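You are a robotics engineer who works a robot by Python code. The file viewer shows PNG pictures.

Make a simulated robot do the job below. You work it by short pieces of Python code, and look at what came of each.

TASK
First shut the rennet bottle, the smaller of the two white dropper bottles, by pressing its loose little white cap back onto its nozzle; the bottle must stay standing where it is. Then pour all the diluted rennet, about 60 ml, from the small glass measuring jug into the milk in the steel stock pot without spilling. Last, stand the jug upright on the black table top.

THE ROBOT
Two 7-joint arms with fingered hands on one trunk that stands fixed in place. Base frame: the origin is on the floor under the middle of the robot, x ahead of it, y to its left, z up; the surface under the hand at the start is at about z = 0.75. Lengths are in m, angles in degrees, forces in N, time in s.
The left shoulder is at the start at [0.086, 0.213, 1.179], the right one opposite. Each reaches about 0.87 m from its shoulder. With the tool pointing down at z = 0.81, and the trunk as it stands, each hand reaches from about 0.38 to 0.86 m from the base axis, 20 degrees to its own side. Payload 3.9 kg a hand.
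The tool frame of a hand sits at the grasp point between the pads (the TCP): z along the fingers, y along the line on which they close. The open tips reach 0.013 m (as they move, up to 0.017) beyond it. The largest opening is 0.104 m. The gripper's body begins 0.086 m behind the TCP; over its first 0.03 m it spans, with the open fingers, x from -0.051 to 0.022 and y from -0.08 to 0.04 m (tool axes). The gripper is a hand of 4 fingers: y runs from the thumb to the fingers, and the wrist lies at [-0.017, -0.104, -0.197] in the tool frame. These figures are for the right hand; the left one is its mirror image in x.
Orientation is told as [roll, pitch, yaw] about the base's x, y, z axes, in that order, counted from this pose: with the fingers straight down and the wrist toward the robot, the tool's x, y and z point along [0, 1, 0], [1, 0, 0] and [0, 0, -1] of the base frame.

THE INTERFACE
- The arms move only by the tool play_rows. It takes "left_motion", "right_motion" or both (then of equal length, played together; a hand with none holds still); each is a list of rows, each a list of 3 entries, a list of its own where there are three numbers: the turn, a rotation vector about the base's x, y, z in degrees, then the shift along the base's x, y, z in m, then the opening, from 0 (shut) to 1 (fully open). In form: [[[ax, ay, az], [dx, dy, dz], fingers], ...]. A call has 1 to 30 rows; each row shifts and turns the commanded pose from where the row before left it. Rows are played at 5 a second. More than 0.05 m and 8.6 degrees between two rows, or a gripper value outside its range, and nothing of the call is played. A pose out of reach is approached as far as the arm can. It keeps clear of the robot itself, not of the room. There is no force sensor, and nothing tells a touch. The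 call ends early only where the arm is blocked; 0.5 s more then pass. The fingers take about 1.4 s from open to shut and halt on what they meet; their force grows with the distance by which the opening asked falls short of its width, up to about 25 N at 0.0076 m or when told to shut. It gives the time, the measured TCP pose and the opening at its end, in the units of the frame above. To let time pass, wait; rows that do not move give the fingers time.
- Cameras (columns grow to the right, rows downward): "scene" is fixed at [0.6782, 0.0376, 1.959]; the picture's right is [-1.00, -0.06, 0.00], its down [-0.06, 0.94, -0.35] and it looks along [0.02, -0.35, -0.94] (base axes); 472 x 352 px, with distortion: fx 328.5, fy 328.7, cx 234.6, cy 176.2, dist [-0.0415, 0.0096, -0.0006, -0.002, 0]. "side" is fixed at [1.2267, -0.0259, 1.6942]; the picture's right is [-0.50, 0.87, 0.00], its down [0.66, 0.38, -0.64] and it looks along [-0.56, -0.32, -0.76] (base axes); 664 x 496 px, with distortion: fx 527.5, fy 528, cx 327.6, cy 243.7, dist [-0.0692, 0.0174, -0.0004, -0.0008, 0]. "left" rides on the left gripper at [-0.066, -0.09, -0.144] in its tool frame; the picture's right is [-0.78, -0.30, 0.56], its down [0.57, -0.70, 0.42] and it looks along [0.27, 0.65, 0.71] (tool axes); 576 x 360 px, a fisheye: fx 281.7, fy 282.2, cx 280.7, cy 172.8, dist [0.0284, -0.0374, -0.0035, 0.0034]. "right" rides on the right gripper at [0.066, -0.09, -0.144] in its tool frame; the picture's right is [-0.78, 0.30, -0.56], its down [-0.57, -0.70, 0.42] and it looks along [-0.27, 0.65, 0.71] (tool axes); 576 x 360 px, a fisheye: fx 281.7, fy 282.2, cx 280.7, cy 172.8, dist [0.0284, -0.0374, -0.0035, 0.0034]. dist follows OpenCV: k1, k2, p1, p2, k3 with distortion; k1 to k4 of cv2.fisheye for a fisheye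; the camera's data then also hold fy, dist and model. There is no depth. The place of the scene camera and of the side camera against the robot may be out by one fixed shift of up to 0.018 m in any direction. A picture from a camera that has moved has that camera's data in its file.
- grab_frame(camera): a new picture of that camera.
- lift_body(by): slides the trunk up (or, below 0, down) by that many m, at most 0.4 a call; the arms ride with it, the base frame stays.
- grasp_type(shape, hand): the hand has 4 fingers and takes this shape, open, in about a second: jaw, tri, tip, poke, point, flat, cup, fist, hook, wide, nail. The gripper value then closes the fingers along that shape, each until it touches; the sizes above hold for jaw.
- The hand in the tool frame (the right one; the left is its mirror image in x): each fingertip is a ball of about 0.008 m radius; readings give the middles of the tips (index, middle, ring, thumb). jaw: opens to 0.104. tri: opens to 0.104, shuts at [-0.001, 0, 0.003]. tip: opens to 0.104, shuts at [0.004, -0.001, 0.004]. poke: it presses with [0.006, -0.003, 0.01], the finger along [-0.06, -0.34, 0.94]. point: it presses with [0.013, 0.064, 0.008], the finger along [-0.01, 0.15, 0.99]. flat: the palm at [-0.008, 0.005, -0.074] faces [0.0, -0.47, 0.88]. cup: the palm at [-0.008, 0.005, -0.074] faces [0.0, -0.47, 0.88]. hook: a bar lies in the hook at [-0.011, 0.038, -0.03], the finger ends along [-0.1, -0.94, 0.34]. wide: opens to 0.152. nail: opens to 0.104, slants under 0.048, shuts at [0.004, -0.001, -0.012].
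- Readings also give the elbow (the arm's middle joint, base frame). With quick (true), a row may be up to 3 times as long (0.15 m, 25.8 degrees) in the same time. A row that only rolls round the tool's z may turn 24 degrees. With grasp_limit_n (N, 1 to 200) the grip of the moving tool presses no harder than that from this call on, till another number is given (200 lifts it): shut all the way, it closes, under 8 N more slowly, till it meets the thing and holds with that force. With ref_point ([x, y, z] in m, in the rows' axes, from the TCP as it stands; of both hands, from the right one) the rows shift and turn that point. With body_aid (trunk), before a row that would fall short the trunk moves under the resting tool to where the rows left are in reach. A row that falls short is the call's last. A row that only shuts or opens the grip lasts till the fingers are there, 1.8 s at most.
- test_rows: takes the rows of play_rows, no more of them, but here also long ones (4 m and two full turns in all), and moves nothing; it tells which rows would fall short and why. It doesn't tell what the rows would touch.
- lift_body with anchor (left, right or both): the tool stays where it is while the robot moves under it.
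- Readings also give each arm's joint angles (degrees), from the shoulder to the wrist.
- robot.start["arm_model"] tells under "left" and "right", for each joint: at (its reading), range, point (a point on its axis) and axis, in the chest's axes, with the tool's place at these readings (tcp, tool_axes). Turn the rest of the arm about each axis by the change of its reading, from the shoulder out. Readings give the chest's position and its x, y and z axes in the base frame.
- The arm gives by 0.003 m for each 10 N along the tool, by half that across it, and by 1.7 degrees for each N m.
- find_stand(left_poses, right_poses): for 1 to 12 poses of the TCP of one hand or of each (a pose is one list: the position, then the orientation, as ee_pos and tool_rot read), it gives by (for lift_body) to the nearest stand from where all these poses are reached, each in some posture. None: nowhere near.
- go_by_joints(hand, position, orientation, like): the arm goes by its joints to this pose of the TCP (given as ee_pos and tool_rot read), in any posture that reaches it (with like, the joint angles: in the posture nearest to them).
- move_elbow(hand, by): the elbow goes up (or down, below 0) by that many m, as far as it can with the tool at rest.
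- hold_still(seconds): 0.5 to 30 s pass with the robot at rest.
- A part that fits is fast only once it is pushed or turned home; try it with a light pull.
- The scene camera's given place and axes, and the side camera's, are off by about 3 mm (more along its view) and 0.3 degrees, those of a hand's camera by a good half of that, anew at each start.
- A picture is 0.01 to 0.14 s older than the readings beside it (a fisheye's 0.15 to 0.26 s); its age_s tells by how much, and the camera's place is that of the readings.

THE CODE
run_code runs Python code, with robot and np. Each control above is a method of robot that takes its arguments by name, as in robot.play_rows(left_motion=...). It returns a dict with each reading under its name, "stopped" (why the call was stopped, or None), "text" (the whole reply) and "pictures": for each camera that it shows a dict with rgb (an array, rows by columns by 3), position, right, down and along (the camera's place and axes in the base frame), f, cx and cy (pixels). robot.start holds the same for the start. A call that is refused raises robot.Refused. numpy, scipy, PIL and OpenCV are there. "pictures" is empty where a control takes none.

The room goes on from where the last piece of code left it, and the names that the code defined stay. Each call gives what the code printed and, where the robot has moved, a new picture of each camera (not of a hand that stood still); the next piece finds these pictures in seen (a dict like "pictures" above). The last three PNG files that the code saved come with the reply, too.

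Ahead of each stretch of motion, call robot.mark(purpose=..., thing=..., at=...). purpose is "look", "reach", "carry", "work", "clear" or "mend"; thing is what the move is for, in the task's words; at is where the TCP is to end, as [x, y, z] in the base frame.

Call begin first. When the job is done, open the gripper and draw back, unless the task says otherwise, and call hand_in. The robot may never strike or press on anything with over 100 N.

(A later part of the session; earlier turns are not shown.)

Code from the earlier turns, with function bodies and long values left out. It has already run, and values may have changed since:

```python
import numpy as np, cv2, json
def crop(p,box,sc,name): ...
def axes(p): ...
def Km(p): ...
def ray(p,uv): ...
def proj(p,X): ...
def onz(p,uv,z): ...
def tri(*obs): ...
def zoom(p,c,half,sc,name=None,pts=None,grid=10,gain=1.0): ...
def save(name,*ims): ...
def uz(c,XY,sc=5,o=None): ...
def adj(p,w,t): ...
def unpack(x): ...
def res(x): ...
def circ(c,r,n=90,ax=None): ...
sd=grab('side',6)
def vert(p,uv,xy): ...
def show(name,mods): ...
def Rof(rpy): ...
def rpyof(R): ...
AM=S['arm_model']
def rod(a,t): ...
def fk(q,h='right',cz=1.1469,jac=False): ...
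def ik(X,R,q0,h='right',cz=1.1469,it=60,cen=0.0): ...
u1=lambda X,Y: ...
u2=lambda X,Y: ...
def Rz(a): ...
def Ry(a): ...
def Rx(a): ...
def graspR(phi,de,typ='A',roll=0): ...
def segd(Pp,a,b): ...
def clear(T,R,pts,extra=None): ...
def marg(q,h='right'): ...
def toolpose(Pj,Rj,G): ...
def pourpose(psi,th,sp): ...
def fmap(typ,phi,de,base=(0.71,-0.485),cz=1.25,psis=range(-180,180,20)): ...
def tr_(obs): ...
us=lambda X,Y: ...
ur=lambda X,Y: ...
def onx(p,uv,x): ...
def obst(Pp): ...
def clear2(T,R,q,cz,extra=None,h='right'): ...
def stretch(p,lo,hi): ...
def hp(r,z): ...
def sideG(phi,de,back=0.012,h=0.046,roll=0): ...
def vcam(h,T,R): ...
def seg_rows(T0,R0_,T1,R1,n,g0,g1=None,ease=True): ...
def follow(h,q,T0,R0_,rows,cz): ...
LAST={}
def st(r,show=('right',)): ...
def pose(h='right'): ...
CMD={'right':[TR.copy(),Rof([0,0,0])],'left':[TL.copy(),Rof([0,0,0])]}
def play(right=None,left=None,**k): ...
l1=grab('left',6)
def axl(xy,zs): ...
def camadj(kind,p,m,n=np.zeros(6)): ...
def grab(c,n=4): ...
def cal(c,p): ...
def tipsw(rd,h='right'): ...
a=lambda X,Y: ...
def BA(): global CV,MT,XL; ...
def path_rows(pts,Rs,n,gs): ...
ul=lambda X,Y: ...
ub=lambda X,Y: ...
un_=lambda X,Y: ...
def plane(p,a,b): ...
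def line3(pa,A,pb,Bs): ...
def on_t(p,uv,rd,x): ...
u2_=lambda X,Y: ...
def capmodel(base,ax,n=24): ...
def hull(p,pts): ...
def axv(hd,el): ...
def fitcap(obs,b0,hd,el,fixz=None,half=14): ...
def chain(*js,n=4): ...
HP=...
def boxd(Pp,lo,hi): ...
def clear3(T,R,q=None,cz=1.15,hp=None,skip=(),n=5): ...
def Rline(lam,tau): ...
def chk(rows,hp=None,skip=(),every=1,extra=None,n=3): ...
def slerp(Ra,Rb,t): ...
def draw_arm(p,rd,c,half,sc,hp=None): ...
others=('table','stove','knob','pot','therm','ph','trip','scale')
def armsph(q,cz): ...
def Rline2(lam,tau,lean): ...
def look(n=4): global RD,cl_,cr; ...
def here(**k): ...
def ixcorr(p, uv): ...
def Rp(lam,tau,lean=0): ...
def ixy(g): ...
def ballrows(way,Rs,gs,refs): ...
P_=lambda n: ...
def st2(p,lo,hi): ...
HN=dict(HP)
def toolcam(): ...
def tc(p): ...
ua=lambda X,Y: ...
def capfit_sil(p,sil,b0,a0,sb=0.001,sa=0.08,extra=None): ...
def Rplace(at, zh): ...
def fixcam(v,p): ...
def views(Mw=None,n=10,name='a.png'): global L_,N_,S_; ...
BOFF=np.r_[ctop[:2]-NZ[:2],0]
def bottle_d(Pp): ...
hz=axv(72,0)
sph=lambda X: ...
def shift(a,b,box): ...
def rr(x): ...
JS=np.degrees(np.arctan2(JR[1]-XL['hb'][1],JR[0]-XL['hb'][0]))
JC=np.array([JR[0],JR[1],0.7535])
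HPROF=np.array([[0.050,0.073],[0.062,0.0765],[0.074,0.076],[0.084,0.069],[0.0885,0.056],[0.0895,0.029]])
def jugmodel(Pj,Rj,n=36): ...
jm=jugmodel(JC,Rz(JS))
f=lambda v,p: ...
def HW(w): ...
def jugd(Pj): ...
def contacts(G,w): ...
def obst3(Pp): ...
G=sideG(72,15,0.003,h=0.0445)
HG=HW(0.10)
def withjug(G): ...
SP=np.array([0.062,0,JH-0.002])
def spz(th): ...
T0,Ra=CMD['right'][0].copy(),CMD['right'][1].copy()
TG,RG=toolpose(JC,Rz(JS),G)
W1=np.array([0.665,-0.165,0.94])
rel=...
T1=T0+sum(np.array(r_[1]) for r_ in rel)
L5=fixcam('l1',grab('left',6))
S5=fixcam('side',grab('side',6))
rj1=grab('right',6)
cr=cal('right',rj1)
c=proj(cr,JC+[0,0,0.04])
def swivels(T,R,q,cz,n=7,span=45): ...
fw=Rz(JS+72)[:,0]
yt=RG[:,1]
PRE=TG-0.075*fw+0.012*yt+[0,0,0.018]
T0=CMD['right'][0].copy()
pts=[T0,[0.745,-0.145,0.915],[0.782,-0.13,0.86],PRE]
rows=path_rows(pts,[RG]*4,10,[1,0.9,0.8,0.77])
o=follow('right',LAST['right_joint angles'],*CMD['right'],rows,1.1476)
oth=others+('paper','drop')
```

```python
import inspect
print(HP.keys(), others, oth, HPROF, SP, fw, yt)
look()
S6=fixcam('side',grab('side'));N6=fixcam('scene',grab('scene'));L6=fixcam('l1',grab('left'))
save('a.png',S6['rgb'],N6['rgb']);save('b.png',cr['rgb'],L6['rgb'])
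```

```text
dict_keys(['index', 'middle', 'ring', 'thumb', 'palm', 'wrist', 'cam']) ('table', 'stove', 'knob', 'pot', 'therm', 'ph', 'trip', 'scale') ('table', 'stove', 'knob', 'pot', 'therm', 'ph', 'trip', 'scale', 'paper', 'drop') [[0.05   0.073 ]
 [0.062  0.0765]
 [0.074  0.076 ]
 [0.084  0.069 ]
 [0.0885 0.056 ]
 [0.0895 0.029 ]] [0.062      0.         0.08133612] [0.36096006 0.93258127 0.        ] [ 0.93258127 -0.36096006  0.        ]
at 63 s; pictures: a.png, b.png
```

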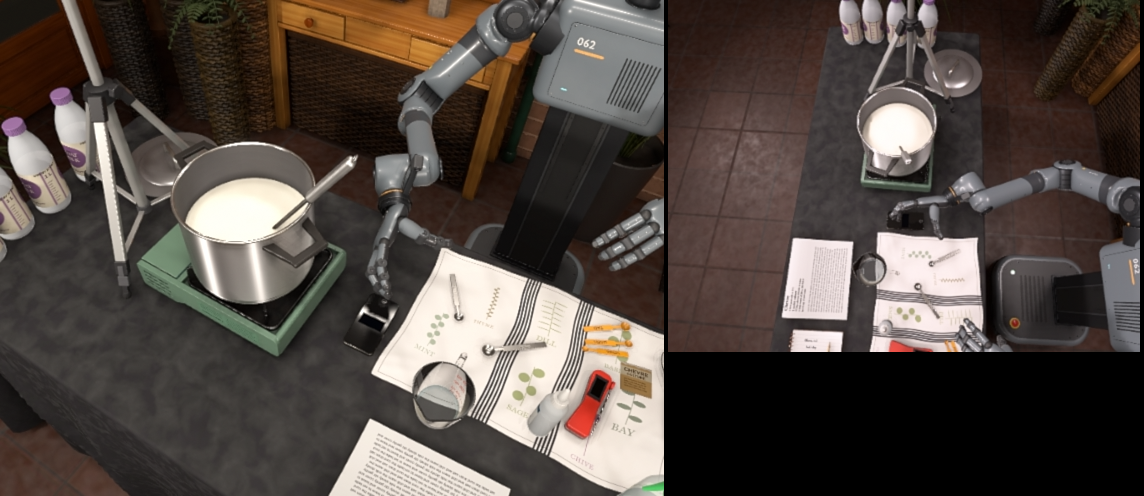

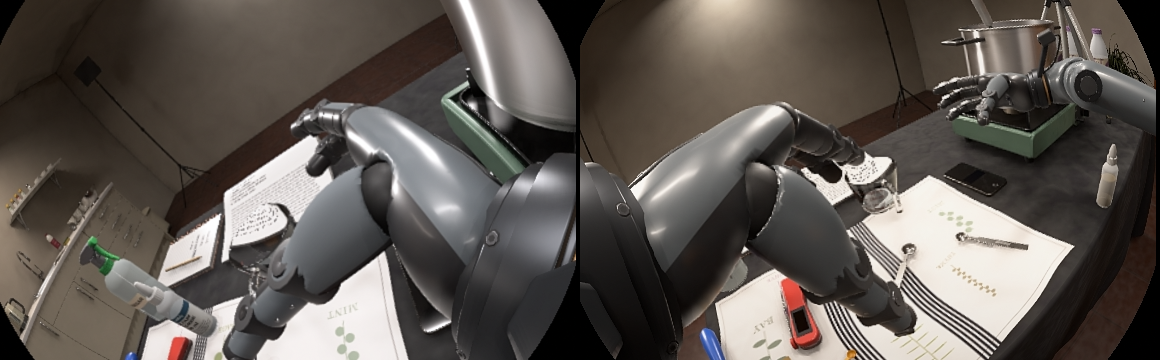

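```python
cz=LAST['chest position'][2];q0=np.array(LAST['right_joint angles'])
print(here(hp=HW(0.149),skip=oth))
for back in (0,0.02,0.04,0.05,0.06,0.08,0.10):
    line=[]
    for up_ in (0,0.01,0.03,0.05,0.08):
        T=TG-back*fw+[0,0,up_]+0.006*yt
        qs=swivels(T,RG,q0,cz,n=5,span=30)
        c=[clear3(T,RG,q,cz,HW(0.118),oth,1)[0][0] for q in qs]
        e=[fk(q,'right',cz,True)[2][3] for q in qs]
        line.append(f"{c[0]:.3f}[{min(c):.3f},{max(c):.3f}]")
    print(back,line)
T=TG-0.045*fw+[0,0,0.008]+0.006*yt
for q in swivels(T,RG,q0,cz,n=5,span=30):
    print(q.round(),fk(q,'right',cz,True)[2][3].round(3),clear3(T,RG,q,cz,HW(0.118),oth,2))
# hand vs jug for offsets
for back in (0,0.01,0.02,0.03,0.04,0.05,0.06,0.08):
    for up_ in (0,0.01,0.02,0.04):
        T=TG-back*fw+[0,0,up_]+0.006*yt
        Rj=Rz(JS);Gx=(Rj.T@(T-JC),Rj.T@RG)
        print(back,up_,contacts(Gx,0.118))
```

```text
[(0.063, 'fore', 'rennet'), (0.077, 'wrist', 'rennet'), (0.078, 'w6', 'rennet'), (0.134, 'palm', 'rennet'), (0.188, 'cam', 'rennet')]
0 ['0.072[0.070,0.091]', '0.068[0.064,0.092]', '0.063[0.057,0.093]', '0.055[0.053,0.062]', '0.056[0.056,0.079]']
0.02 ['0.051[0.046,0.076]', '0.049[0.043,0.078]', '0.049[0.040,0.083]', '0.040[0.039,0.050]', '0.043[0.043,0.065]']
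0.04 ['0.035[0.027,0.065]', '0.037[0.026,0.069]', '0.023[0.023,0.041]', '0.028[0.026,0.038]', '0.033[0.033,0.051]']
0.05 ['0.030[0.019,0.061]', '0.033[0.019,0.066]', '0.018[0.017,0.034]', '0.024[0.021,0.038]', '0.029[0.028,0.045]']
0.06 ['0.027[0.012,0.057]', '0.030[0.013,0.061]', '0.013[0.012,0.028]', '0.021[0.016,0.037]', '0.026[0.024,0.039]']
0.08 ['0.000[-0.001,0.026]', '0.001[0.001,0.024]', '0.007[0.005,0.023]', '0.018[0.010,0.036]', '0.024[0.019,0.035]']
0.1 ['-0.010[-0.010,0.011]', '-0.007[-0.008,0.008]', '0.004[-0.002,0.022]', '0.015[0.005,0.036]', '0.025[0.016,0.040]']
[ 54.  32. -77.  51.  77.  17.  80.] [ 0.322 -0.311  1.012] [(0.034, 'fore', 'rennet'), (0.151, 'w6', 'rennet')]
[ 52.  31. -72.  51.  70.  15.  82.] [ 0.317 -0.31   1.004] [(0.03, 'fore', 'rennet'), (0.151, 'w6', 'rennet')]
[ 50.  30. -69.  50.  63.  14.  86.] [ 0.313 -0.308  0.996] [(0.026, 'fore', 'rennet'), (0.151, 'w6', 'rennet')]
[ 49.  29. -66.  49.  56.  14.  90.] [ 0.31  -0.305  0.99 ] [(0.024, 'fore', 'rennet'), (0.15, 'w6', 'rennet')]
[ 47.  28. -63.  47.  49.  14.  94.] [ 0.307 -0.301  0.984] [(0.023, 'fore', 'rennet'), (0.15, 'w6', 'rennet')]
[ 46.  27. -61.  46.  42.  14.  99.] [ 0.305 -0.297  0.979] [(0.022, 'fore', 'rennet'), (0.149, 'w6', 'rennet')]
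[ 56.  32. -82.  52.  83.  19.  78.] [ 0.328 -0.311  1.022] [(0.04, 'fore', 'rennet'), (0.151, 'w6', 'rennet')]
[ 59.  33. -88.  52.  89.  21.  77.] [ 0.334 -0.31   1.032] [(0.046, 'fore', 'rennet'), (0.151, 'w6', 'rennet')]
[ 62.  33. -94.  52.  94.  24.  78.] [ 0.34  -0.306  1.042] [(0.053, 'fore', 'rennet'), (0.151, 'w6', 'rennet')]
[  65.   32. -100.   51.   99.   26.   79.] [ 0.346 -0.301  1.051] [(0.06, 'fore', 'rennet'), (0.151, 'w6', 'rennet')]
[  67.   31. -107.   51.  104.   29.   80.] [ 0.351 -0.295  1.06 ] [(0.067, 'fore', 'rennet'), (0.151, 'w6', 'rennet')]
0 0 index:8mm@5,26deg h65 | middle:21mm@12,2deg h33 | ring:26mm@12,9deg h11 | thumb:-2mm@6,34deg h55 handle 7 | palm:18mm@0,73deg h72
0 0.01 index:6mm@5,26deg h75 | middle:19mm@12,2deg h43 | ring:24mm@12,9deg h21 | thumb:-4mm@6,34deg h65 handle -1 | palm:17mm@0,73deg h82
0 0.02 index:5mm@5,26deg h85 | middle:17mm@12,2deg h53 | ring:22mm@12,9deg h31 | thumb:-6mm@6,34deg h75 handle -10 | palm:17mm@0,73deg h92
0 0.04 index:13mm@10,4deg h98 | middle:13mm@12,2deg h73 | ring:18mm@12,9deg h51 | thumb:-3mm@10,11deg h87 handle -5 | palm:22mm@5,74deg h95
0.01 0 index:12mm@6,29deg h63 | middle:22mm@12,9deg h33 | ring:28mm@12,17deg h11 | thumb:4mm@7,35deg h52 handle 12 | palm:28mm@0,75deg h72
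0.01 0.01 index:11mm@6,29deg h73 | middle:20mm@12,9deg h43 | ring:26mm@12,17deg h21 | thumb:2mm@7,35deg h62 handle 3 | palm:26mm@0,75deg h82
0.01 0.02 index:9mm@6,29deg h83 | middle:18mm@12,9deg h53 | ring:24mm@12,17deg h31 | thumb:-0mm@7,35deg h72 handle -5 | palm:27mm@0,75deg h92
0.01 0.04 index:14mm@11,9deg h96 | middle:14mm@12,9deg h73 | ring:21mm@12,17deg h51 | thumb:-1mm@10,20deg h87 handle -7 | palm:31mm@5,76deg h95
0.02 0 index:17mm@10,20deg h58 | middle:24mm@12,17deg h33 | ring:32mm@12,24deg h11 | thumb:9mm@10,28deg h47 handle 10 | palm:37mm@0,76deg h72
0.02 0.01 index:15mm@10,20deg h68 | middle:22mm@12,17deg h43 | ring:30mm@12,24deg h21 | thumb:7mm@10,28deg h57 handle 8 | palm:35mm@0,76deg h82
0.02 0.02 index:13mm@10,20deg h78 | middle:20mm@12,17deg h53 | ring:28mm@12,24deg h31 | thumb:5mm@10,28deg h67 handle -1 | palm:36mm@0,76deg h92
0.02 0.04 index:15mm@12,13deg h95 | middle:16mm@12,17deg h73 | ring:24mm@12,24deg h51 | thumb:2mm@11,24deg h86 handle -8 | palm:41mm@5,77deg h95
0.03 0 index:20mm@12,21deg h55 | middle:27mm@12,24deg h33 | ring:36mm@12,30deg h11 | thumb:14mm@12,28deg h44 handle 9 | palm:47mm@0,77deg h72
0.03 0.01 index:18mm@12,21deg h65 | middle:25mm@12,24deg h43 | ring:34mm@12,30deg h21 | thumb:12mm@12,28deg h54 handle 9 | palm:45mm@0,77deg h82
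0.03 0.02 index:16mm@12,21deg h75 | middle:24mm@12,24deg h53 | ring:32mm@12,30deg h31 | thumb:10mm@12,28deg h64 handle 3 | palm:45mm@0,77deg h92
0.03 0.04 index:18mm@12,21deg h95 | middle:20mm@12,24deg h73 | ring:28mm@12,30deg h51 | thumb:6mm@12,28deg h84 handle -1 | palm:50mm@5,78deg h95
0.04 0 index:24mm@12,27deg h55 | middle:32mm@12,30deg h33 | ring:41mm@12,35deg h11 | thumb:19mm@12,35deg h44 handle 13 | palm:57mm@0,78deg h72
0.04 0.01 index:22mm@12,27deg h65 | middle:30mm@12,30deg h43 | ring:39mm@12,35deg h21 | thumb:17mm@12,35deg h54 handle 13 | palm:55mm@0,78deg h82
0.04 0.02 index:20mm@12,27deg h75 | middle:28mm@12,30deg h53 | ring:38mm@12,35deg h31 | thumb:15mm@12,35deg h64 handle 10 | palm:55mm@0,78deg h92
0.04 0.04 index:21mm@12,27deg h95 | middle:24mm@12,30deg h73 | ring:34mm@12,35deg h51 | thumb:11mm@12,35deg h84 handle 7 | palm:60mm@5,79deg h95
0.05 0 index:29mm@12,33deg h55 | middle:37mm@12,35deg h33 | ring:47mm@12,40deg h11 | thumb:25mm@12,40deg h44 handle 19 | palm:66mm@0,79deg h72
0.05 0.01 index:27mm@12,33deg h65 | middle:35mm@12,35deg h43 | ring:46mm@12,40deg h21 | thumb:23mm@12,40deg h54 handle 19 | palm:64mm@0,79deg h82
0.05 0.02 index:25mm@12,33deg h75 | middle:33mm@12,35deg h53 | ring:44mm@12,40deg h31 | thumb:21mm@12,40deg h64 handle 18 | palm:64mm@0,79deg h92
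0.05 0.04 index:26mm@12,33deg h95 | middle:29mm@12,35deg h73 | ring:40mm@12,40deg h51 | thumb:17mm@12,40deg h84 handle 17 | palm:69mm@0,79deg h112
0.06 0 index:35mm@12,38deg h55 | middle:43mm@12,40deg h33 | ring:54mm@12,45deg h11 | thumb:31mm@12,45deg h44 handle 27 | palm:76mm@0,80deg h72
0.06 0.01 index:33mm@12,38deg h65 | middle:41mm@12,40deg h43 | ring:52mm@12,45deg h21 | thumb:29mm@12,45deg h54 handle 27 | palm:74mm@0,80deg h82
0.06 0.02 index:31mm@12,38deg h75 | middle:39mm@12,40deg h53 | ring:50mm@12,45deg h31 | thumb:28mm@12,45deg h64 handle 26 | palm:74mm@0,80deg h92
0.06 0.04 index:31mm@12,38deg h95 | middle:35mm@12,40deg h73 | ring:46mm@12,45deg h51 | thumb:24mm@12,45deg h84 handle 26 | palm:78mm@0,80deg h112
0.08 0 index:48mm@12,47deg h55 | middle:57mm@12,48deg h33 | ring:69mm@12,52deg h11 | thumb:46mm@12,53deg h44 handle 45 | palm:95mm@0,81deg h72
0.08 0.01 index:46mm@12,47deg h65 | middle:55mm@12,48deg h43 | ring:67mm@12,52deg h21 | thumb:44mm@12,53deg h54 handle 45 | palm:93mm@0,81deg h82
0.08 0.02 index:44mm@12,47deg h75 | middle:53mm@12,48deg h53 | ring:65mm@12,52deg h31 | thumb:42mm@12,53deg h64 handle 45 | palm:93mm@0,81deg h92
0.08 0.04 index:44mm@12,47deg h95 | middle:49mm@12,48deg h73 | ring:61mm@12,52deg h51 | thumb:39mm@12,53deg h84 handle 45 | palm:97mm@0,81deg h112
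at 63 s; pictures: none, as the robot has not moved
```

```python
print(AM['right']['rg'])
def Rde(phi,de): return Rz(JS)@graspR(phi,de,'A')
print(np.abs(Rde(72,15)-RG).max())
PRE=TG-0.042*fw+0.007*yt+[0,0,0.014]
for de1,ph1 in ((15,72),(22,72),(22,66),(20,68)):
    way=[CMD['right'][0],np.array([0.735,-0.115,0.925]),PRE-0.006*fw+[0,0,0.055],PRE]
    Rs=[RG,Rde(ph1,de1),Rde((ph1+72)/2,(de1+15)/2+2),RG]
    rows=path_rows(way,Rs,12,[1,0.9,0.8,0.78])
    o=follow('right',q0,*CMD['right'],rows,cz)
    print(de1,ph1)
    for T,R,q,e,pts in o:
        qs=swivels(T,R,q,cz,n=3,span=25)
        c=[clear3(T,R,qq,cz,HW(0.125),oth,1)[0][0] for qq in qs]
        Rj=Rz(JS);Gx=(Rj.T@(T-JC),Rj.T@R)
        hp=np.vstack([v for k,v in HW(0.12).items()]);Pj=hp[:,:3]@Gx[1].T+Gx[0];b_,h_=jugd(Pj)
        print('  ',T.round(3),q.round().astype(int),pts[3].round(3),c[0],min(c),clear3(T,R,q,cz,HW(0.125),('rennet',),1),round((b_-hp[:,3]).min(),3),round((h_-hp[:,3]).min(),3))
```

```text
[[ -66.  170.]
 [ -23.  147.]
 [-147.  147.]
 [   2.  144.]
 [-164.  164.]
 [-115.  115.]
 [-172.  172.]]
0.0
15 72
   [ 0.674 -0.158  0.94 ] [ 14  35 -16 104  49 -27  71] [ 0.168 -0.379  0.922] 0.059 0.053 [(0.096, 'index', 'ph')] 0.117 0.152
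   [ 0.686 -0.147  0.938] [ 16  33 -17 102  48 -27  71] [ 0.18  -0.369  0.92 ] 0.055 0.052 [(0.095, 'index', 'ph')] 0.105 0.143
   [ 0.701 -0.136  0.936] [ 19  31 -18  98  47 -27  70] [ 0.195 -0.358  0.92 ] 0.05 0.049 [(0.096, 'index', 'ph')] 0.091 0.133
   [ 0.718 -0.124  0.931] [ 22  29 -19  94  47 -26  70] [ 0.211 -0.346  0.922] 0.045 0.045 [(0.099, 'palm', 'ph')] 0.077 0.121
   [ 0.735 -0.115  0.925] [ 25  28 -21  89  48 -24  68] [ 0.227 -0.336  0.927] 0.04 0.04 [(0.099, 'w6', 'stove')] 0.064 0.104
   [ 0.755 -0.107  0.913] [ 29  27 -23  82  51 -22  66] [ 0.245 -0.327  0.935] 0.036 0.036 [(0.091, 'w6', 'stove')] 0.052 0.083
   [ 0.774 -0.101  0.895] [ 34  26 -26  74  55 -19  62] [ 0.264 -0.319  0.946] 0.031 0.031 [(0.082, 'w6', 'stove')] 0.04 0.059
   [ 0.787 -0.097  0.875] [ 37  26 -29  68  62 -16  57] [ 0.277 -0.312  0.956] 0.03 0.03 [(0.073, 'w6', 'stove')] 0.035 0.038
   [ 0.789 -0.094  0.856] [ 39  26 -32  64  69 -13  51] [ 0.284 -0.31   0.961] 0.027 0.027 [(0.055, 'ring', 'paper')] 0.022 0.022
   [ 0.79  -0.092  0.839] [ 41  27 -36  60  83 -10  40] [ 0.29  -0.309  0.969] 0.024 0.024 [(0.038, 'ring', 'paper')] 0.013 0.011
   [ 0.791 -0.091  0.823] [ 41  23 -30  56  95 -13  23] [ 0.292 -0.296  0.964] 0.022 0.022 [(0.025, 'ring', 'paper')] 0.015 0.01
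   [ 0.791 -0.09   0.812] [ 40  19 -22  52  98 -17  13] [ 0.292 -0.28   0.959] 0.024 0.023 [(0.017, 'ring', 'paper')] 0.017 0.013
22 72
   [ 0.674 -0.158  0.94 ] [ 14  35 -16 105  48 -28  71] [ 0.169 -0.379  0.922] 0.061 0.056 [(0.096, 'index', 'ph')] 0.118 0.153
   [ 0.686 -0.147  0.938] [ 17  34 -17 102  45 -30  72] [ 0.183 -0.37   0.922] 0.06 0.059 [(0.094, 'index', 'ph')] 0.106 0.145
   [ 0.701 -0.136  0.936] [ 20  32 -18  99  43 -32  72] [ 0.2   -0.359  0.923] 0.057 0.057 [(0.094, 'palm', 'ph')] 0.093 0.135
   [ 0.718 -0.124  0.931] [ 23  30 -20  95  42 -32  72] [ 0.217 -0.347  0.927] 0.053 0.053 [(0.096, 'palm', 'ph')] 0.08 0.121
   [ 0.735 -0.115  0.925] [ 27  28 -21  90  41 -31  71] [ 0.233 -0.336  0.931] 0.05 0.05 [(0.101, 'palm', 'ph')] 0.068 0.103
   [ 0.755 -0.107  0.913] [ 30  27 -23  83  43 -28  69] [ 0.249 -0.325  0.937] 0.043 0.043 [(0.107, 'w6', 'pot')] 0.055 0.083
   [ 0.774 -0.101  0.895] [ 34  25 -25  75  48 -24  65] [ 0.265 -0.315  0.946] 0.038 0.038 [(0.097, 'w6', 'stove')] 0.043 0.059
   [ 0.787 -0.097  0.875] [ 37  24 -27  69  54 -20  61] [ 0.277 -0.307  0.954] 0.035 0.035 [(0.074, 'ring', 'paper')] 0.037 0.038
   [ 0.789 -0.094  0.856] [ 38  24 -30  65  60 -16  56] [ 0.282 -0.304  0.957] 0.03 0.03 [(0.056, 'ring', 'paper')] 0.022 0.022
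   [ 0.79  -0.092  0.839] [ 40  25 -34  61  73 -11  47] [ 0.288 -0.306  0.964] 0.026 0.026 [(0.039, 'ring', 'paper')] 0.013 0.011
   [ 0.791 -0.091  0.823] [ 41  24 -32  56  94 -12  27] [ 0.293 -0.3    0.967] 0.023 0.023 [(0.025, 'ring', 'paper')] 0.015 0.01
   [ 0.791 -0.09   0.812] [ 41  20 -23  52  99 -17  12] [ 0.292 -0.281  0.96 ] 0.024 0.023 [(0.017, 'ring', 'paper')] 0.017 0.013
22 66
   [ 0.674 -0.158  0.94 ] [ 13  34 -16 105  45 -29  73] [ 0.166 -0.373  0.917] 0.061 0.055 [(0.097, 'index', 'ph')] 0.119 0.154
   [ 0.686 -0.147  0.938] [ 15  30 -16 103  38 -32  75] [ 0.178 -0.355  0.911] 0.061 0.057 [(0.096, 'index', 'ph')] 0.109 0.147
   [ 0.701 -0.136  0.936] [ 18  26 -16 100  32 -34  77] [ 0.192 -0.336  0.907] 0.06 0.057 [(0.098, 'index', 'ph')] 0.097 0.135
   [ 0.718 -0.124  0.931] [ 21  23 -17  96  28 -35  78] [ 0.207 -0.319  0.907] 0.059 0.056 [(0.1, 'palm', 'ph')] 0.084 0.117
   [ 0.735 -0.115  0.925] [ 24  21 -18  91  26 -34  78] [ 0.222 -0.307  0.911] 0.057 0.053 [(0.104, 'palm', 'ph')] 0.072 0.1
   [ 0.755 -0.107  0.913] [ 27  20 -19  84  28 -30  77] [ 0.238 -0.299  0.919] 0.05 0.047 [(0.112, 'palm', 'ph')] 0.059 0.08
   [ 0.774 -0.101  0.895] [ 31  20 -21  77  33 -26  73] [ 0.255 -0.294  0.93 ] 0.043 0.04 [(0.099, 'ring', 'paper')] 0.046 0.057
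   [ 0.787 -0.097  0.875] [ 35  21 -24  70  40 -20  69] [ 0.268 -0.293  0.94 ] 0.037 0.036 [(0.075, 'ring', 'paper')] 0.036 0.036
   [ 0.789 -0.094  0.856] [ 36  22 -28  66  48 -16  65] [ 0.275 -0.296  0.947] 0.032 0.031 [(0.057, 'ring', 'paper')] 0.02 0.02
   [ 0.79  -0.092  0.839] [ 39  25 -36  62  62  -9  59] [ 0.284 -0.304  0.96 ] 0.025 0.025 [(0.039, 'ring', 'paper')] 0.012 0.01
   [ 0.791 -0.091  0.823] [ 50  33 -64  58  83   7  64] [ 0.313 -0.324  1.007] 0.035 0.026 [(0.025, 'ring', 'paper')] 0.015 0.01
   [ 0.791 -0.09   0.812] [ 54  32 -75  52  77  15  79] [ 0.322 -0.312  1.013] 0.037 0.025 [(0.017, 'ring', 'paper')] 0.017 0.013
20 68
   [ 0.674 -0.158  0.94 ] [ 13  34 -16 105  46 -28  72] [ 0.167 -0.375  0.918] 0.061 0.054 [(0.097, 'index', 'ph')] 0.118 0.154
   [ 0.686 -0.147  0.938] [ 16  31 -16 103  41 -30  74] [ 0.179 -0.359  0.913] 0.059 0.055 [(0.095, 'index', 'ph')] 0.108 0.146
   [ 0.701 -0.136  0.936] [ 18  28 -17  99  37 -32  75] [ 0.193 -0.342  0.911] 0.056 0.054 [(0.097, 'index', 'ph')] 0.095 0.136
   [ 0.718 -0.124  0.931] [ 21  25 -17  95  33 -32  76] [ 0.208 -0.327  0.911] 0.054 0.052 [(0.099, 'palm', 'ph')] 0.082 0.118
   [ 0.735 -0.115  0.925] [ 24  23 -18  90  32 -31  75] [ 0.223 -0.315  0.915] 0.051 0.049 [(0.104, 'palm', 'ph')] 0.07 0.101
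   [ 0.755 -0.107  0.913] [ 28  22 -20  84  34 -28  74] [ 0.239 -0.307  0.923] 0.045 0.044 [(0.112, 'palm', 'ph')] 0.056 0.081
   [ 0.774 -0.101  0.895] [ 32  22 -22  76  39 -24  70] [ 0.257 -0.301  0.934] 0.038 0.037 [(0.098, 'ring', 'paper')] 0.044 0.058
   [ 0.787 -0.097  0.875] [ 35  22 -26  69  46 -19  66] [ 0.271 -0.299  0.945] 0.034 0.034 [(0.075, 'ring', 'paper')] 0.036 0.037
   [ 0.789 -0.094  0.856] [ 37  23 -29  65  54 -15  61] [ 0.277 -0.3    0.951] 0.03 0.03 [(0.056, 'ring', 'paper')] 0.021 0.021
   [ 0.79  -0.092  0.839] [ 40  26 -36  61  68  -9  55] [ 0.286 -0.307  0.963] 0.025 0.025 [(0.039, 'ring', 'paper')] 0.013 0.01
   [ 0.791 -0.091  0.823] [ 42  26 -36  57  96  -9  27] [ 0.295 -0.305  0.972] 0.023 0.023 [(0.025, 'ring', 'paper')] 0.015 0.01
   [ 0.791 -0.09   0.812] [ 41  20 -24  51 100 -16  12] [ 0.293 -0.283  0.961] 0.024 0.023 [(0.017, 'ring', 'paper')] 0.017 0.013
at 63 s; pictures: none, as the robot has not moved
```

```python
de1,ph1=20,68
MIDP=PRE-0.005*fw+[0,0,0.045]
way=[CMD['right'][0],np.array([0.735,-0.115,0.925]),MIDP]
Rs=[RG,Rde(ph1,de1),Rde(71,18)]
rows=path_rows(way,Rs,8,[1,0.9,0.8])
chk(rows,HW(0.125),(),2)
robot.mark(purpose='reach',thing='measuring jug',at=TG.round(3).tolist())
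r=play(right=rows)
print(here(hp=HW(0.12),skip=oth))
look();S7=fixcam('side',grab('side'));L7=fixcam('l1',grab('left'))
save('a.png',zoom(S7,(430,300),(130,140),3,grid=20,gain=1.3),zoom(L7,(420,150),(155,110),3,grid=20,gain=1.3))
```

```text
0 [ 0.677 -0.155  0.94 ] [ 14  33 -16 104  45 -29  73] 0.0 [(0.06, 'fore', 'rennet'), (0.087, 'w6', 'rennet'), (0.087, 'wrist', 'rennet')]
2 [ 0.715 -0.126  0.932] [ 21  25 -17  96  34 -32  76] 0.0 [(0.055, 'fore', 'rennet'), (0.098, 'palm', 'ph'), (0.1, 'index', 'ph')]
4 [ 0.754 -0.106  0.911] [ 28  22 -20  84  34 -28  74] 0.0 [(0.045, 'fore', 'rennet'), (0.112, 'w6', 'stove'), (0.114, 'palm', 'ph')]
6 [ 0.782 -0.096  0.871] [ 35  23 -27  70  48 -18  65] 0.0 [(0.031, 'fore', 'rennet'), (0.072, 'ring', 'paper'), (0.078, 'ring', 'table')]
7 [ 0.789 -0.095  0.857] [ 38  25 -32  65  59 -13  60] 0.0 [(0.028, 'fore', 'rennet'), (0.056, 'ring', 'paper'), (0.064, 'ring', 'table')]
every row is in reach
right fingertips at the last pose, as now bent (base frame): [[0.861, -0.134, 0.876], [0.856, -0.136, 0.85], [0.848, -0.144, 0.827], [0.706, -0.076, 0.861]]
stopped: None clock 65.5 chest [-0.0003, 0.0006, 1.1476]
right [0.7876, -0.0962, 0.8568] [72.1, -0.2, -22.2] w 0.1245 q [37.3, 24.5, -30.6, 65.5, 58.4, -13.6, 59.0] elbow [0.2764, -0.3063, 0.9556]
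  tips [[0.0133, 0.0674, -0.0012], [-0.0112, 0.0679, -0.0008], [-0.0361, 0.0686, -0.0052], [0.0006, -0.0713, -0.0039]]
[(0.027, 'fore', 'rennet'), (0.161, 'wrist', 'rennet'), (0.162, 'w6', 'rennet'), (0.245, 'palm', 'rennet'), (0.254, 'cam', 'rennet')]
at 66 s; pictures: scene, right, side, a.png
```

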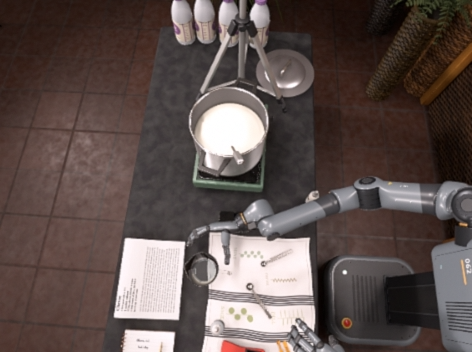

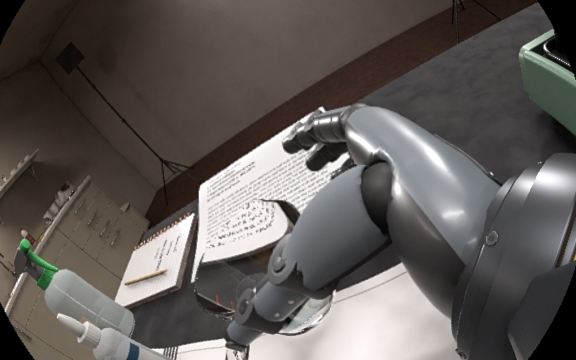

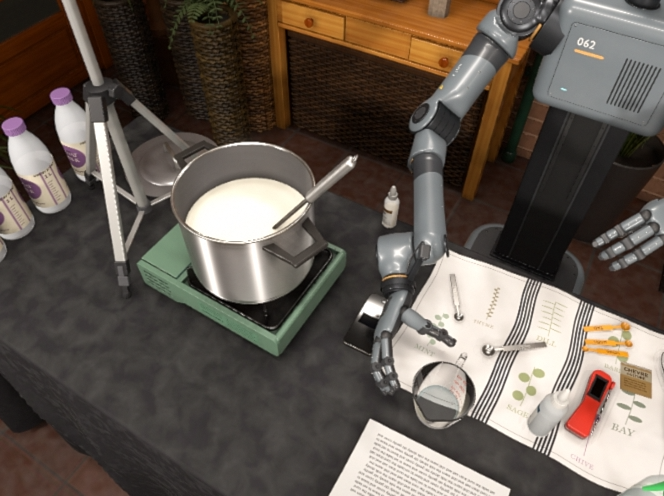

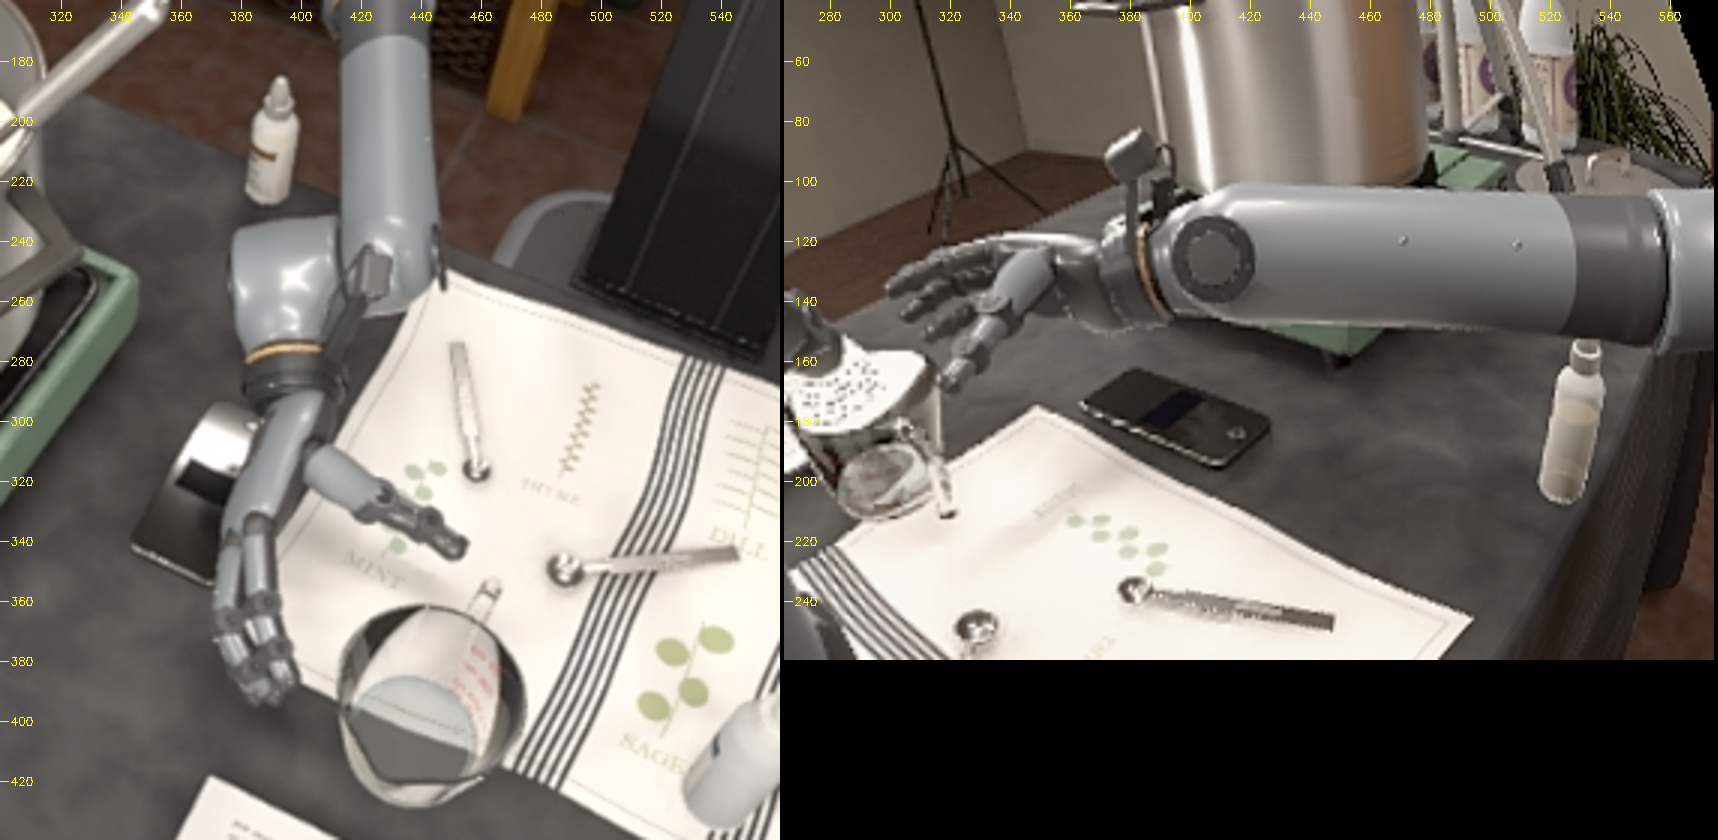

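```python
M=jugmodel(JC,Rz(JS))
N7=fixcam('scene',grab('scene'))
tp=tipsw(LAST)
def ov(p,c,half,sc,M=M,gain=1.3,tp=None):
    pts=[proj(p,x) for x in M[:3]]+([proj(p,tp)] if tp is not None else [])
    return zoom(p,c,half,sc,pts=pts,gain=gain)
save('a.png',ov(cr,(265,270),(100,90),4,tp=tp),ov(S7,(435,375),(70,60),6,tp=tp))
save('b.png',ov(L7,(310,170),(55,55),6,tp=tp),ov(N7,(208,258),(40,40),8,tp=tp))
save('c.png',zoom(cr,(265,270),(100,90),5,gain=1.3))
```

```text
at 66 s; pictures: a.png, b.png, c.png
```

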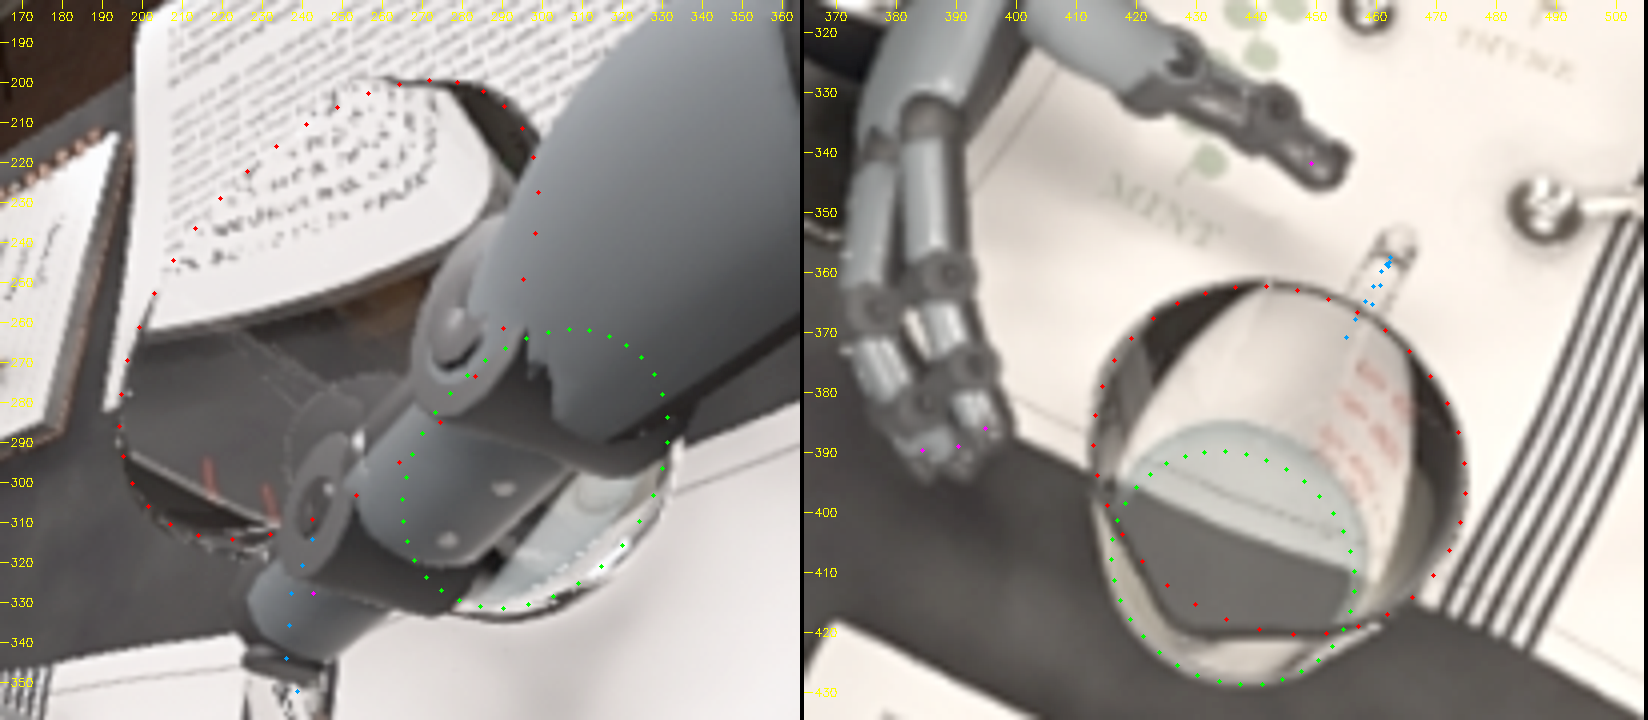

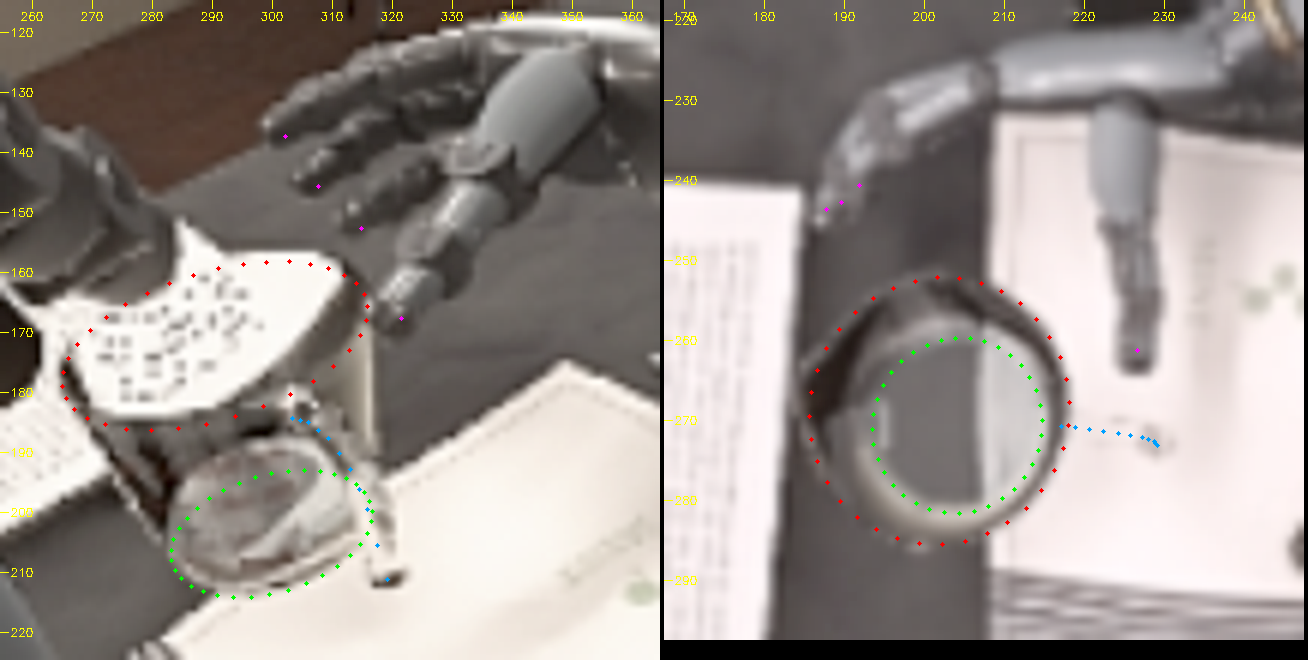

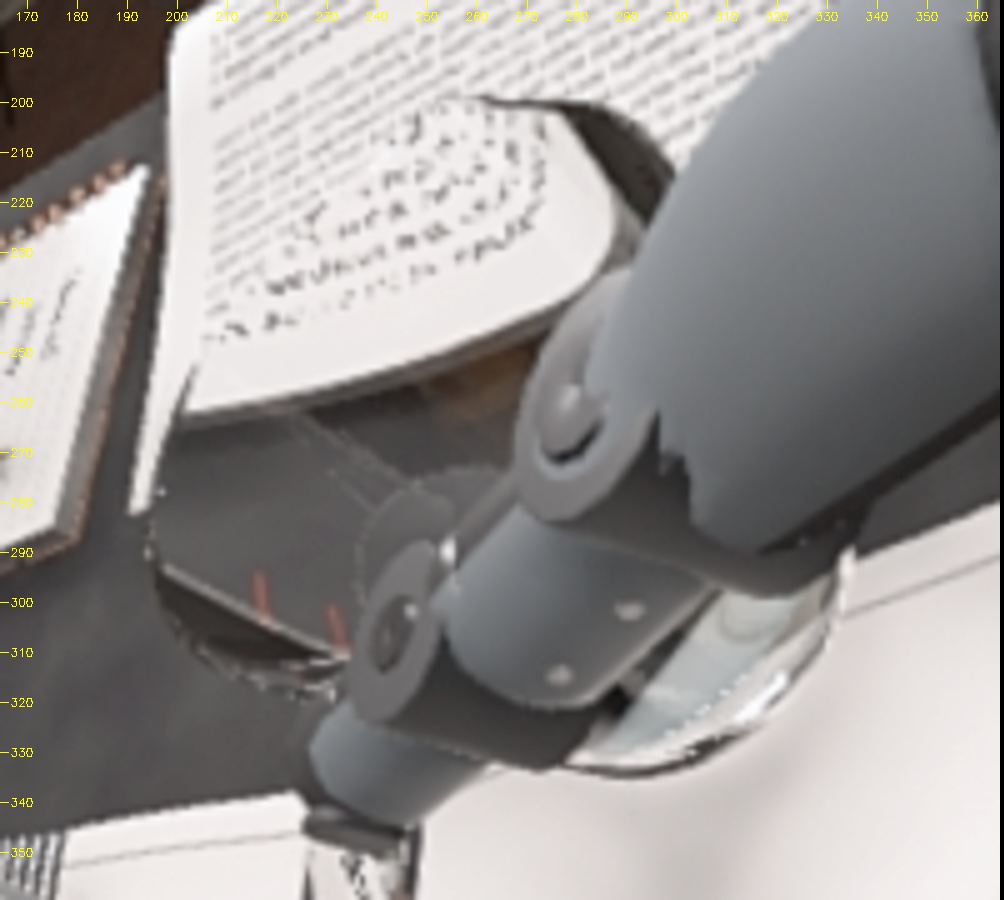

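```python
def at(back,off,up_): return TG-back*fw+off*yt+np.array([0,0,up_])
def chkjug(rows,wfun=lambda g:0.1245+(g-0.8)*0.135):
    o=follow('right',LAST['right_joint angles'],*CMD['right'],rows,cz)
    for (T,R,q,e,pts),row in zip(o,rows):
        w=wfun(row[2]);Rj=Rz(JS);Gx=(Rj.T@(T-JC),Rj.T@R)
        print(T.round(4),round(w,3),q.round().astype(int),contacts(Gx,w).replace('deg',''),clear3(T,R,q,cz,HW(w),(),3))
way=[CMD['right'][0],at(0.04,0.009,0.014),at(0.022,0.008,0.005),at(0.0,0.001,0.002)]
rows=path_rows(way,[CMD['right'][1],RG,RG,RG],11,[0.8,0.77,0.76,0.76])
chkjug(rows)
# overlay hand model on the pictures
T,R=pose();hp=HW(0.1245)
def drawh(p,c,half,sc):
    im=zoom(p,c,half,sc,gain=1.3);x0=int(c[0]-half[0]);y0=int(c[1]-half[1])
    for k,v in hp.items():
        if k in('cam','wrist'): continue
        X=v[:,:3]@R.T+T;u=proj(p,X);rr=np.linalg.norm(proj(p,X+v[:,3:4]*np.array(p['right']))-u,axis=1)
        for (a,b),r_ in list(zip(u,rr))[::2]: cv2.circle(im,(int((a-x0+.5)*sc),int((b-y0+.5)*sc)),int(r_*sc),(255,0,0),1)
    return im
save('a.png',drawh(N7,(212,250),(40,40),10),drawh(S7,(420,350),(70,65),6))
```

```text
[ 0.7889 -0.0947  0.851 ] 0.124 [ 38  26 -33  64  64 -12  56] index:34mm@12,29 h108 | middle:30mm@12,32 h86 | ring:40mm@12,38 h64 | thumb:20mm@12,38 h97 handle 18 | palm:70mm@5,79 h112 [(0.026, 'fore', 'rennet'), (0.051, 'ring', 'paper'), (0.058, 'ring', 'table')]
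[ 0.7892 -0.0943  0.8428] 0.123 [ 40  27 -37  62  72  -9  52] index:29mm@12,29 h100 | middle:30mm@12,32 h78 | ring:41mm@12,38 h56 | thumb:16mm@12,38 h89 handle 14 | palm:67mm@5,79 h102 [(0.024, 'fore', 'rennet'), (0.043, 'ring', 'paper'), (0.049, 'ring', 'table')]
[ 0.7899 -0.0936  0.8335] 0.123 [ 42  28 -40  60  89  -7  38] index:26mm@12,29 h91 | middle:31mm@12,32 h68 | ring:41mm@12,37 h46 | thumb:15mm@12,38 h80 handle 11 | palm:64mm@0,78 h109 [(0.024, 'fore', 'rennet'), (0.035, 'ring', 'paper'), (0.04, 'ring', 'table')]
[ 0.7909 -0.0923  0.8242] 0.122 [ 41  24 -31  56  97 -12  23] index:25mm@12,28 h81 | middle:32mm@12,31 h59 | ring:42mm@12,36 h37 | thumb:16mm@12,37 h70 handle 11 | palm:60mm@0,78 h99 [(0.022, 'fore', 'rennet'), (0.027, 'ring', 'paper'), (0.031, 'ring', 'table')]
[ 0.7923 -0.0904  0.816 ] 0.121 [ 41  20 -24  52  99 -16  14] index:25mm@12,27 h73 | middle:33mm@12,30 h51 | ring:42mm@12,35 h29 | thumb:15mm@12,36 h62 handle 13 | palm:57mm@0,77 h90 [(0.02, 'ring', 'paper'), (0.022, 'ring', 'table'), (0.025, 'fore', 'rennet')]
[ 0.7942 -0.087   0.8096] 0.12 [ 42  17 -20  49  99 -18   9] index:25mm@12,25 h67 | middle:32mm@12,27 h44 | ring:41mm@12,33 h22 | thumb:14mm@12,34 h56 handle 13 | palm:53mm@0,77 h84 [(0.015, 'ring', 'paper'), (0.016, 'ring', 'table'), (0.023, 'palm', 'scale')]
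[ 0.7976 -0.0775  0.8047] 0.119 [ 43  14 -16  44  99 -20   5] index:21mm@11,21 h63 | middle:29mm@12,21 h40 | ring:37mm@12,27 h17 | thumb:9mm@11,31 h52 handle 11 | palm:44mm@0,76 h79 [(0.01, 'ring', 'paper'), (0.011, 'ring', 'table'), (0.022, 'palm', 'scale')]
[ 0.7992 -0.0682  0.8022] 0.119 [ 44  12 -13  42  98 -20   2] index:17mm@9,22 h63 | middle:24mm@12,15 h37 | ring:32mm@12,22 h15 | thumb:7mm@10,27 h51 handle 10 | palm:35mm@0,76 h76 [(0.008, 'ring', 'paper'), (0.009, 'ring', 'table'), (0.021, 'middle', 'paper')]
[ 0.7999 -0.0602  0.8008] 0.119 [ 45  11 -12  41  97 -20   1] index:12mm@6,29 h66 | middle:21mm@12,10 h36 | ring:27mm@12,18 h14 | thumb:5mm@7,35 h55 handle 10 | palm:28mm@0,76 h75 [(0.007, 'ring', 'paper'), (0.007, 'ring', 'table'), (0.019, 'middle', 'paper')]
[ 0.8002 -0.0534  0.8001] 0.119 [ 45  10 -10  40  96 -20   1] index:7mm@6,26 h65 | middle:18mm@12,5 h35 | ring:24mm@12,13 h13 | thumb:3mm@6,36 h57 handle 8 | palm:21mm@0,76 h74 [(0.006, 'ring', 'paper'), (0.007, 'ring', 'table'), (0.019, 'middle', 'paper')]
[ 0.8002 -0.0487  0.8   ] 0.119 [ 45   9 -10  40  95 -20   1] index:4mm@5,28 h67 | middle:16mm@12,2 h35 | ring:21mm@12,10 h13 | thumb:2mm@5,38 h59 handle 6 | palm:17mm@0,76 h74 [(0.006, 'ring', 'paper'), (0.006, 'ring', 'table'), (0.018, 'middle', 'paper')]
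at 66 s; pictures: a.png
```

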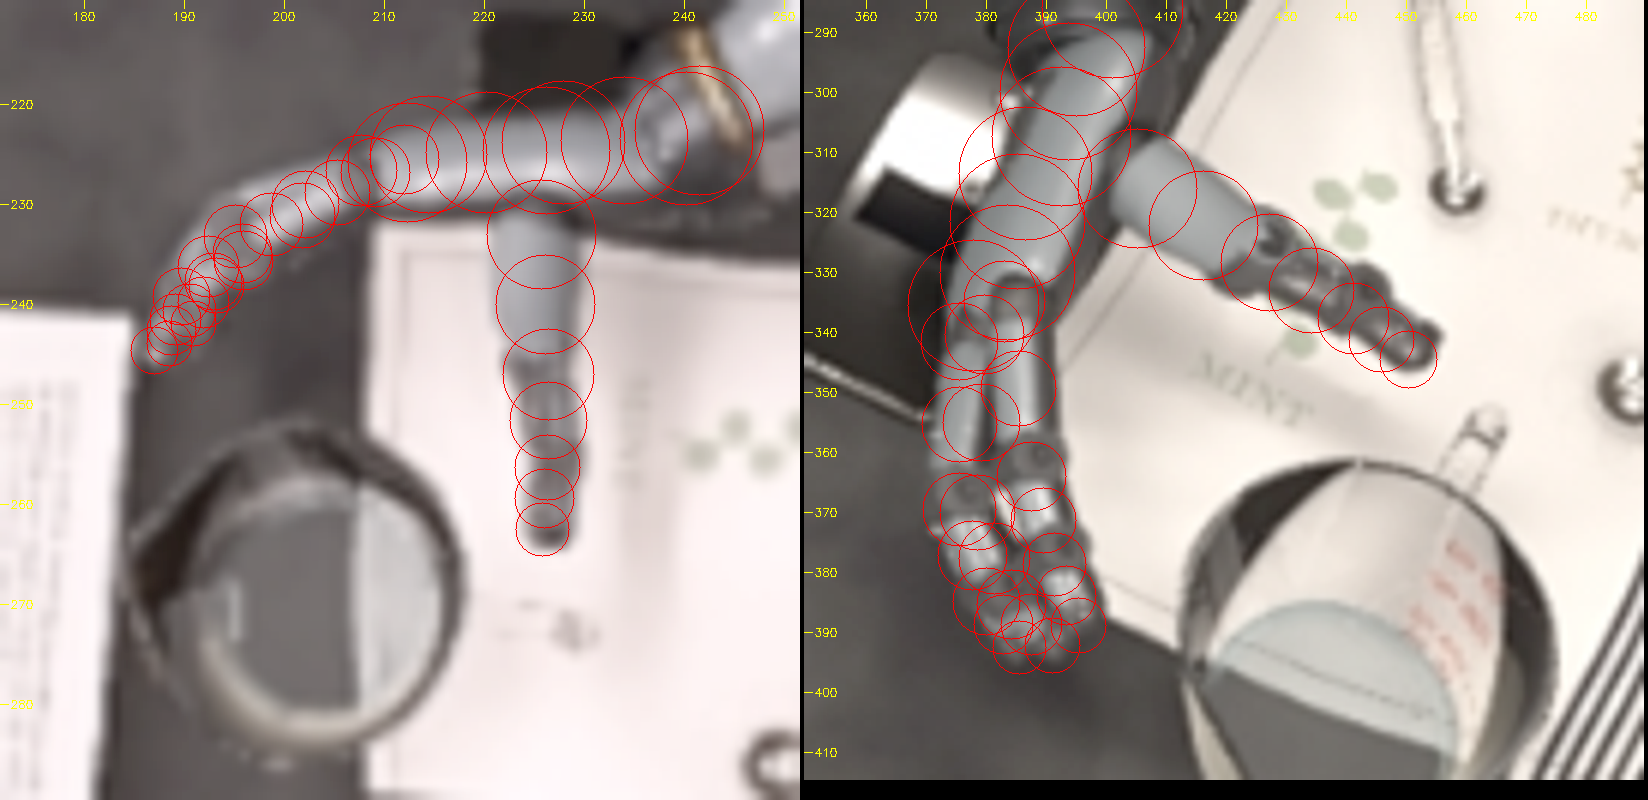

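```python
way=[CMD['right'][0],at(0.042,0.009,0.018),at(0.028,0.008,0.005)]
rows=path_rows(way,[CMD['right'][1],RG,RG],7,[0.8,0.77,0.765])
r=play(right=rows)
print(here(hp=HW(0.12),n=6))
look();S8=fixcam('side',grab('side'));L8=fixcam('l1',grab('left'));N8=fixcam('scene',grab('scene'))
tp=tipsw(LAST);print(tp.round(4))
save('a.png',ov(cr,(245,235),(110,110),4,tp=tp),ov(S8,(435,385),(70,65),6,tp=tp))
save('b.png',ov(L8,(310,185),(50,50),7,tp=tp),ov(N8,(208,258),(40,40),8,tp=tp))
```

```text
stopped: None clock 67.4 chest [0.0006, -0.0001, 1.148]
right [0.7958, -0.0779, 0.8033] [75.0, -0.1, -21.2] w 0.1166 q [43.3, 15.8, -18.5, 44.5, 103.1, -18.9, 3.0] elbow [0.3022, -0.2625, 0.9666]
  tips [[0.0133, 0.0653, -0.0013], [-0.0111, 0.0661, 0.0002], [-0.0356, 0.0653, -0.0025], [0.0005, -0.0663, -0.0021]]
[(0.01, 'ring', 'table'), (0.011, 'ring', 'paper'), (0.021, 'palm', 'scale'), (0.023, 'middle', 'paper'), (0.024, 'palm', 'table'), (0.025, 'w6', 'scale')]
[[ 0.8574 -0.0995  0.8166]
 [ 0.8565 -0.1043  0.7926]
 [ 0.8525 -0.1124  0.7697]
 [ 0.7333 -0.0557  0.8042]]
at 67 s; pictures: scene, right, side, a.png, b.png
```

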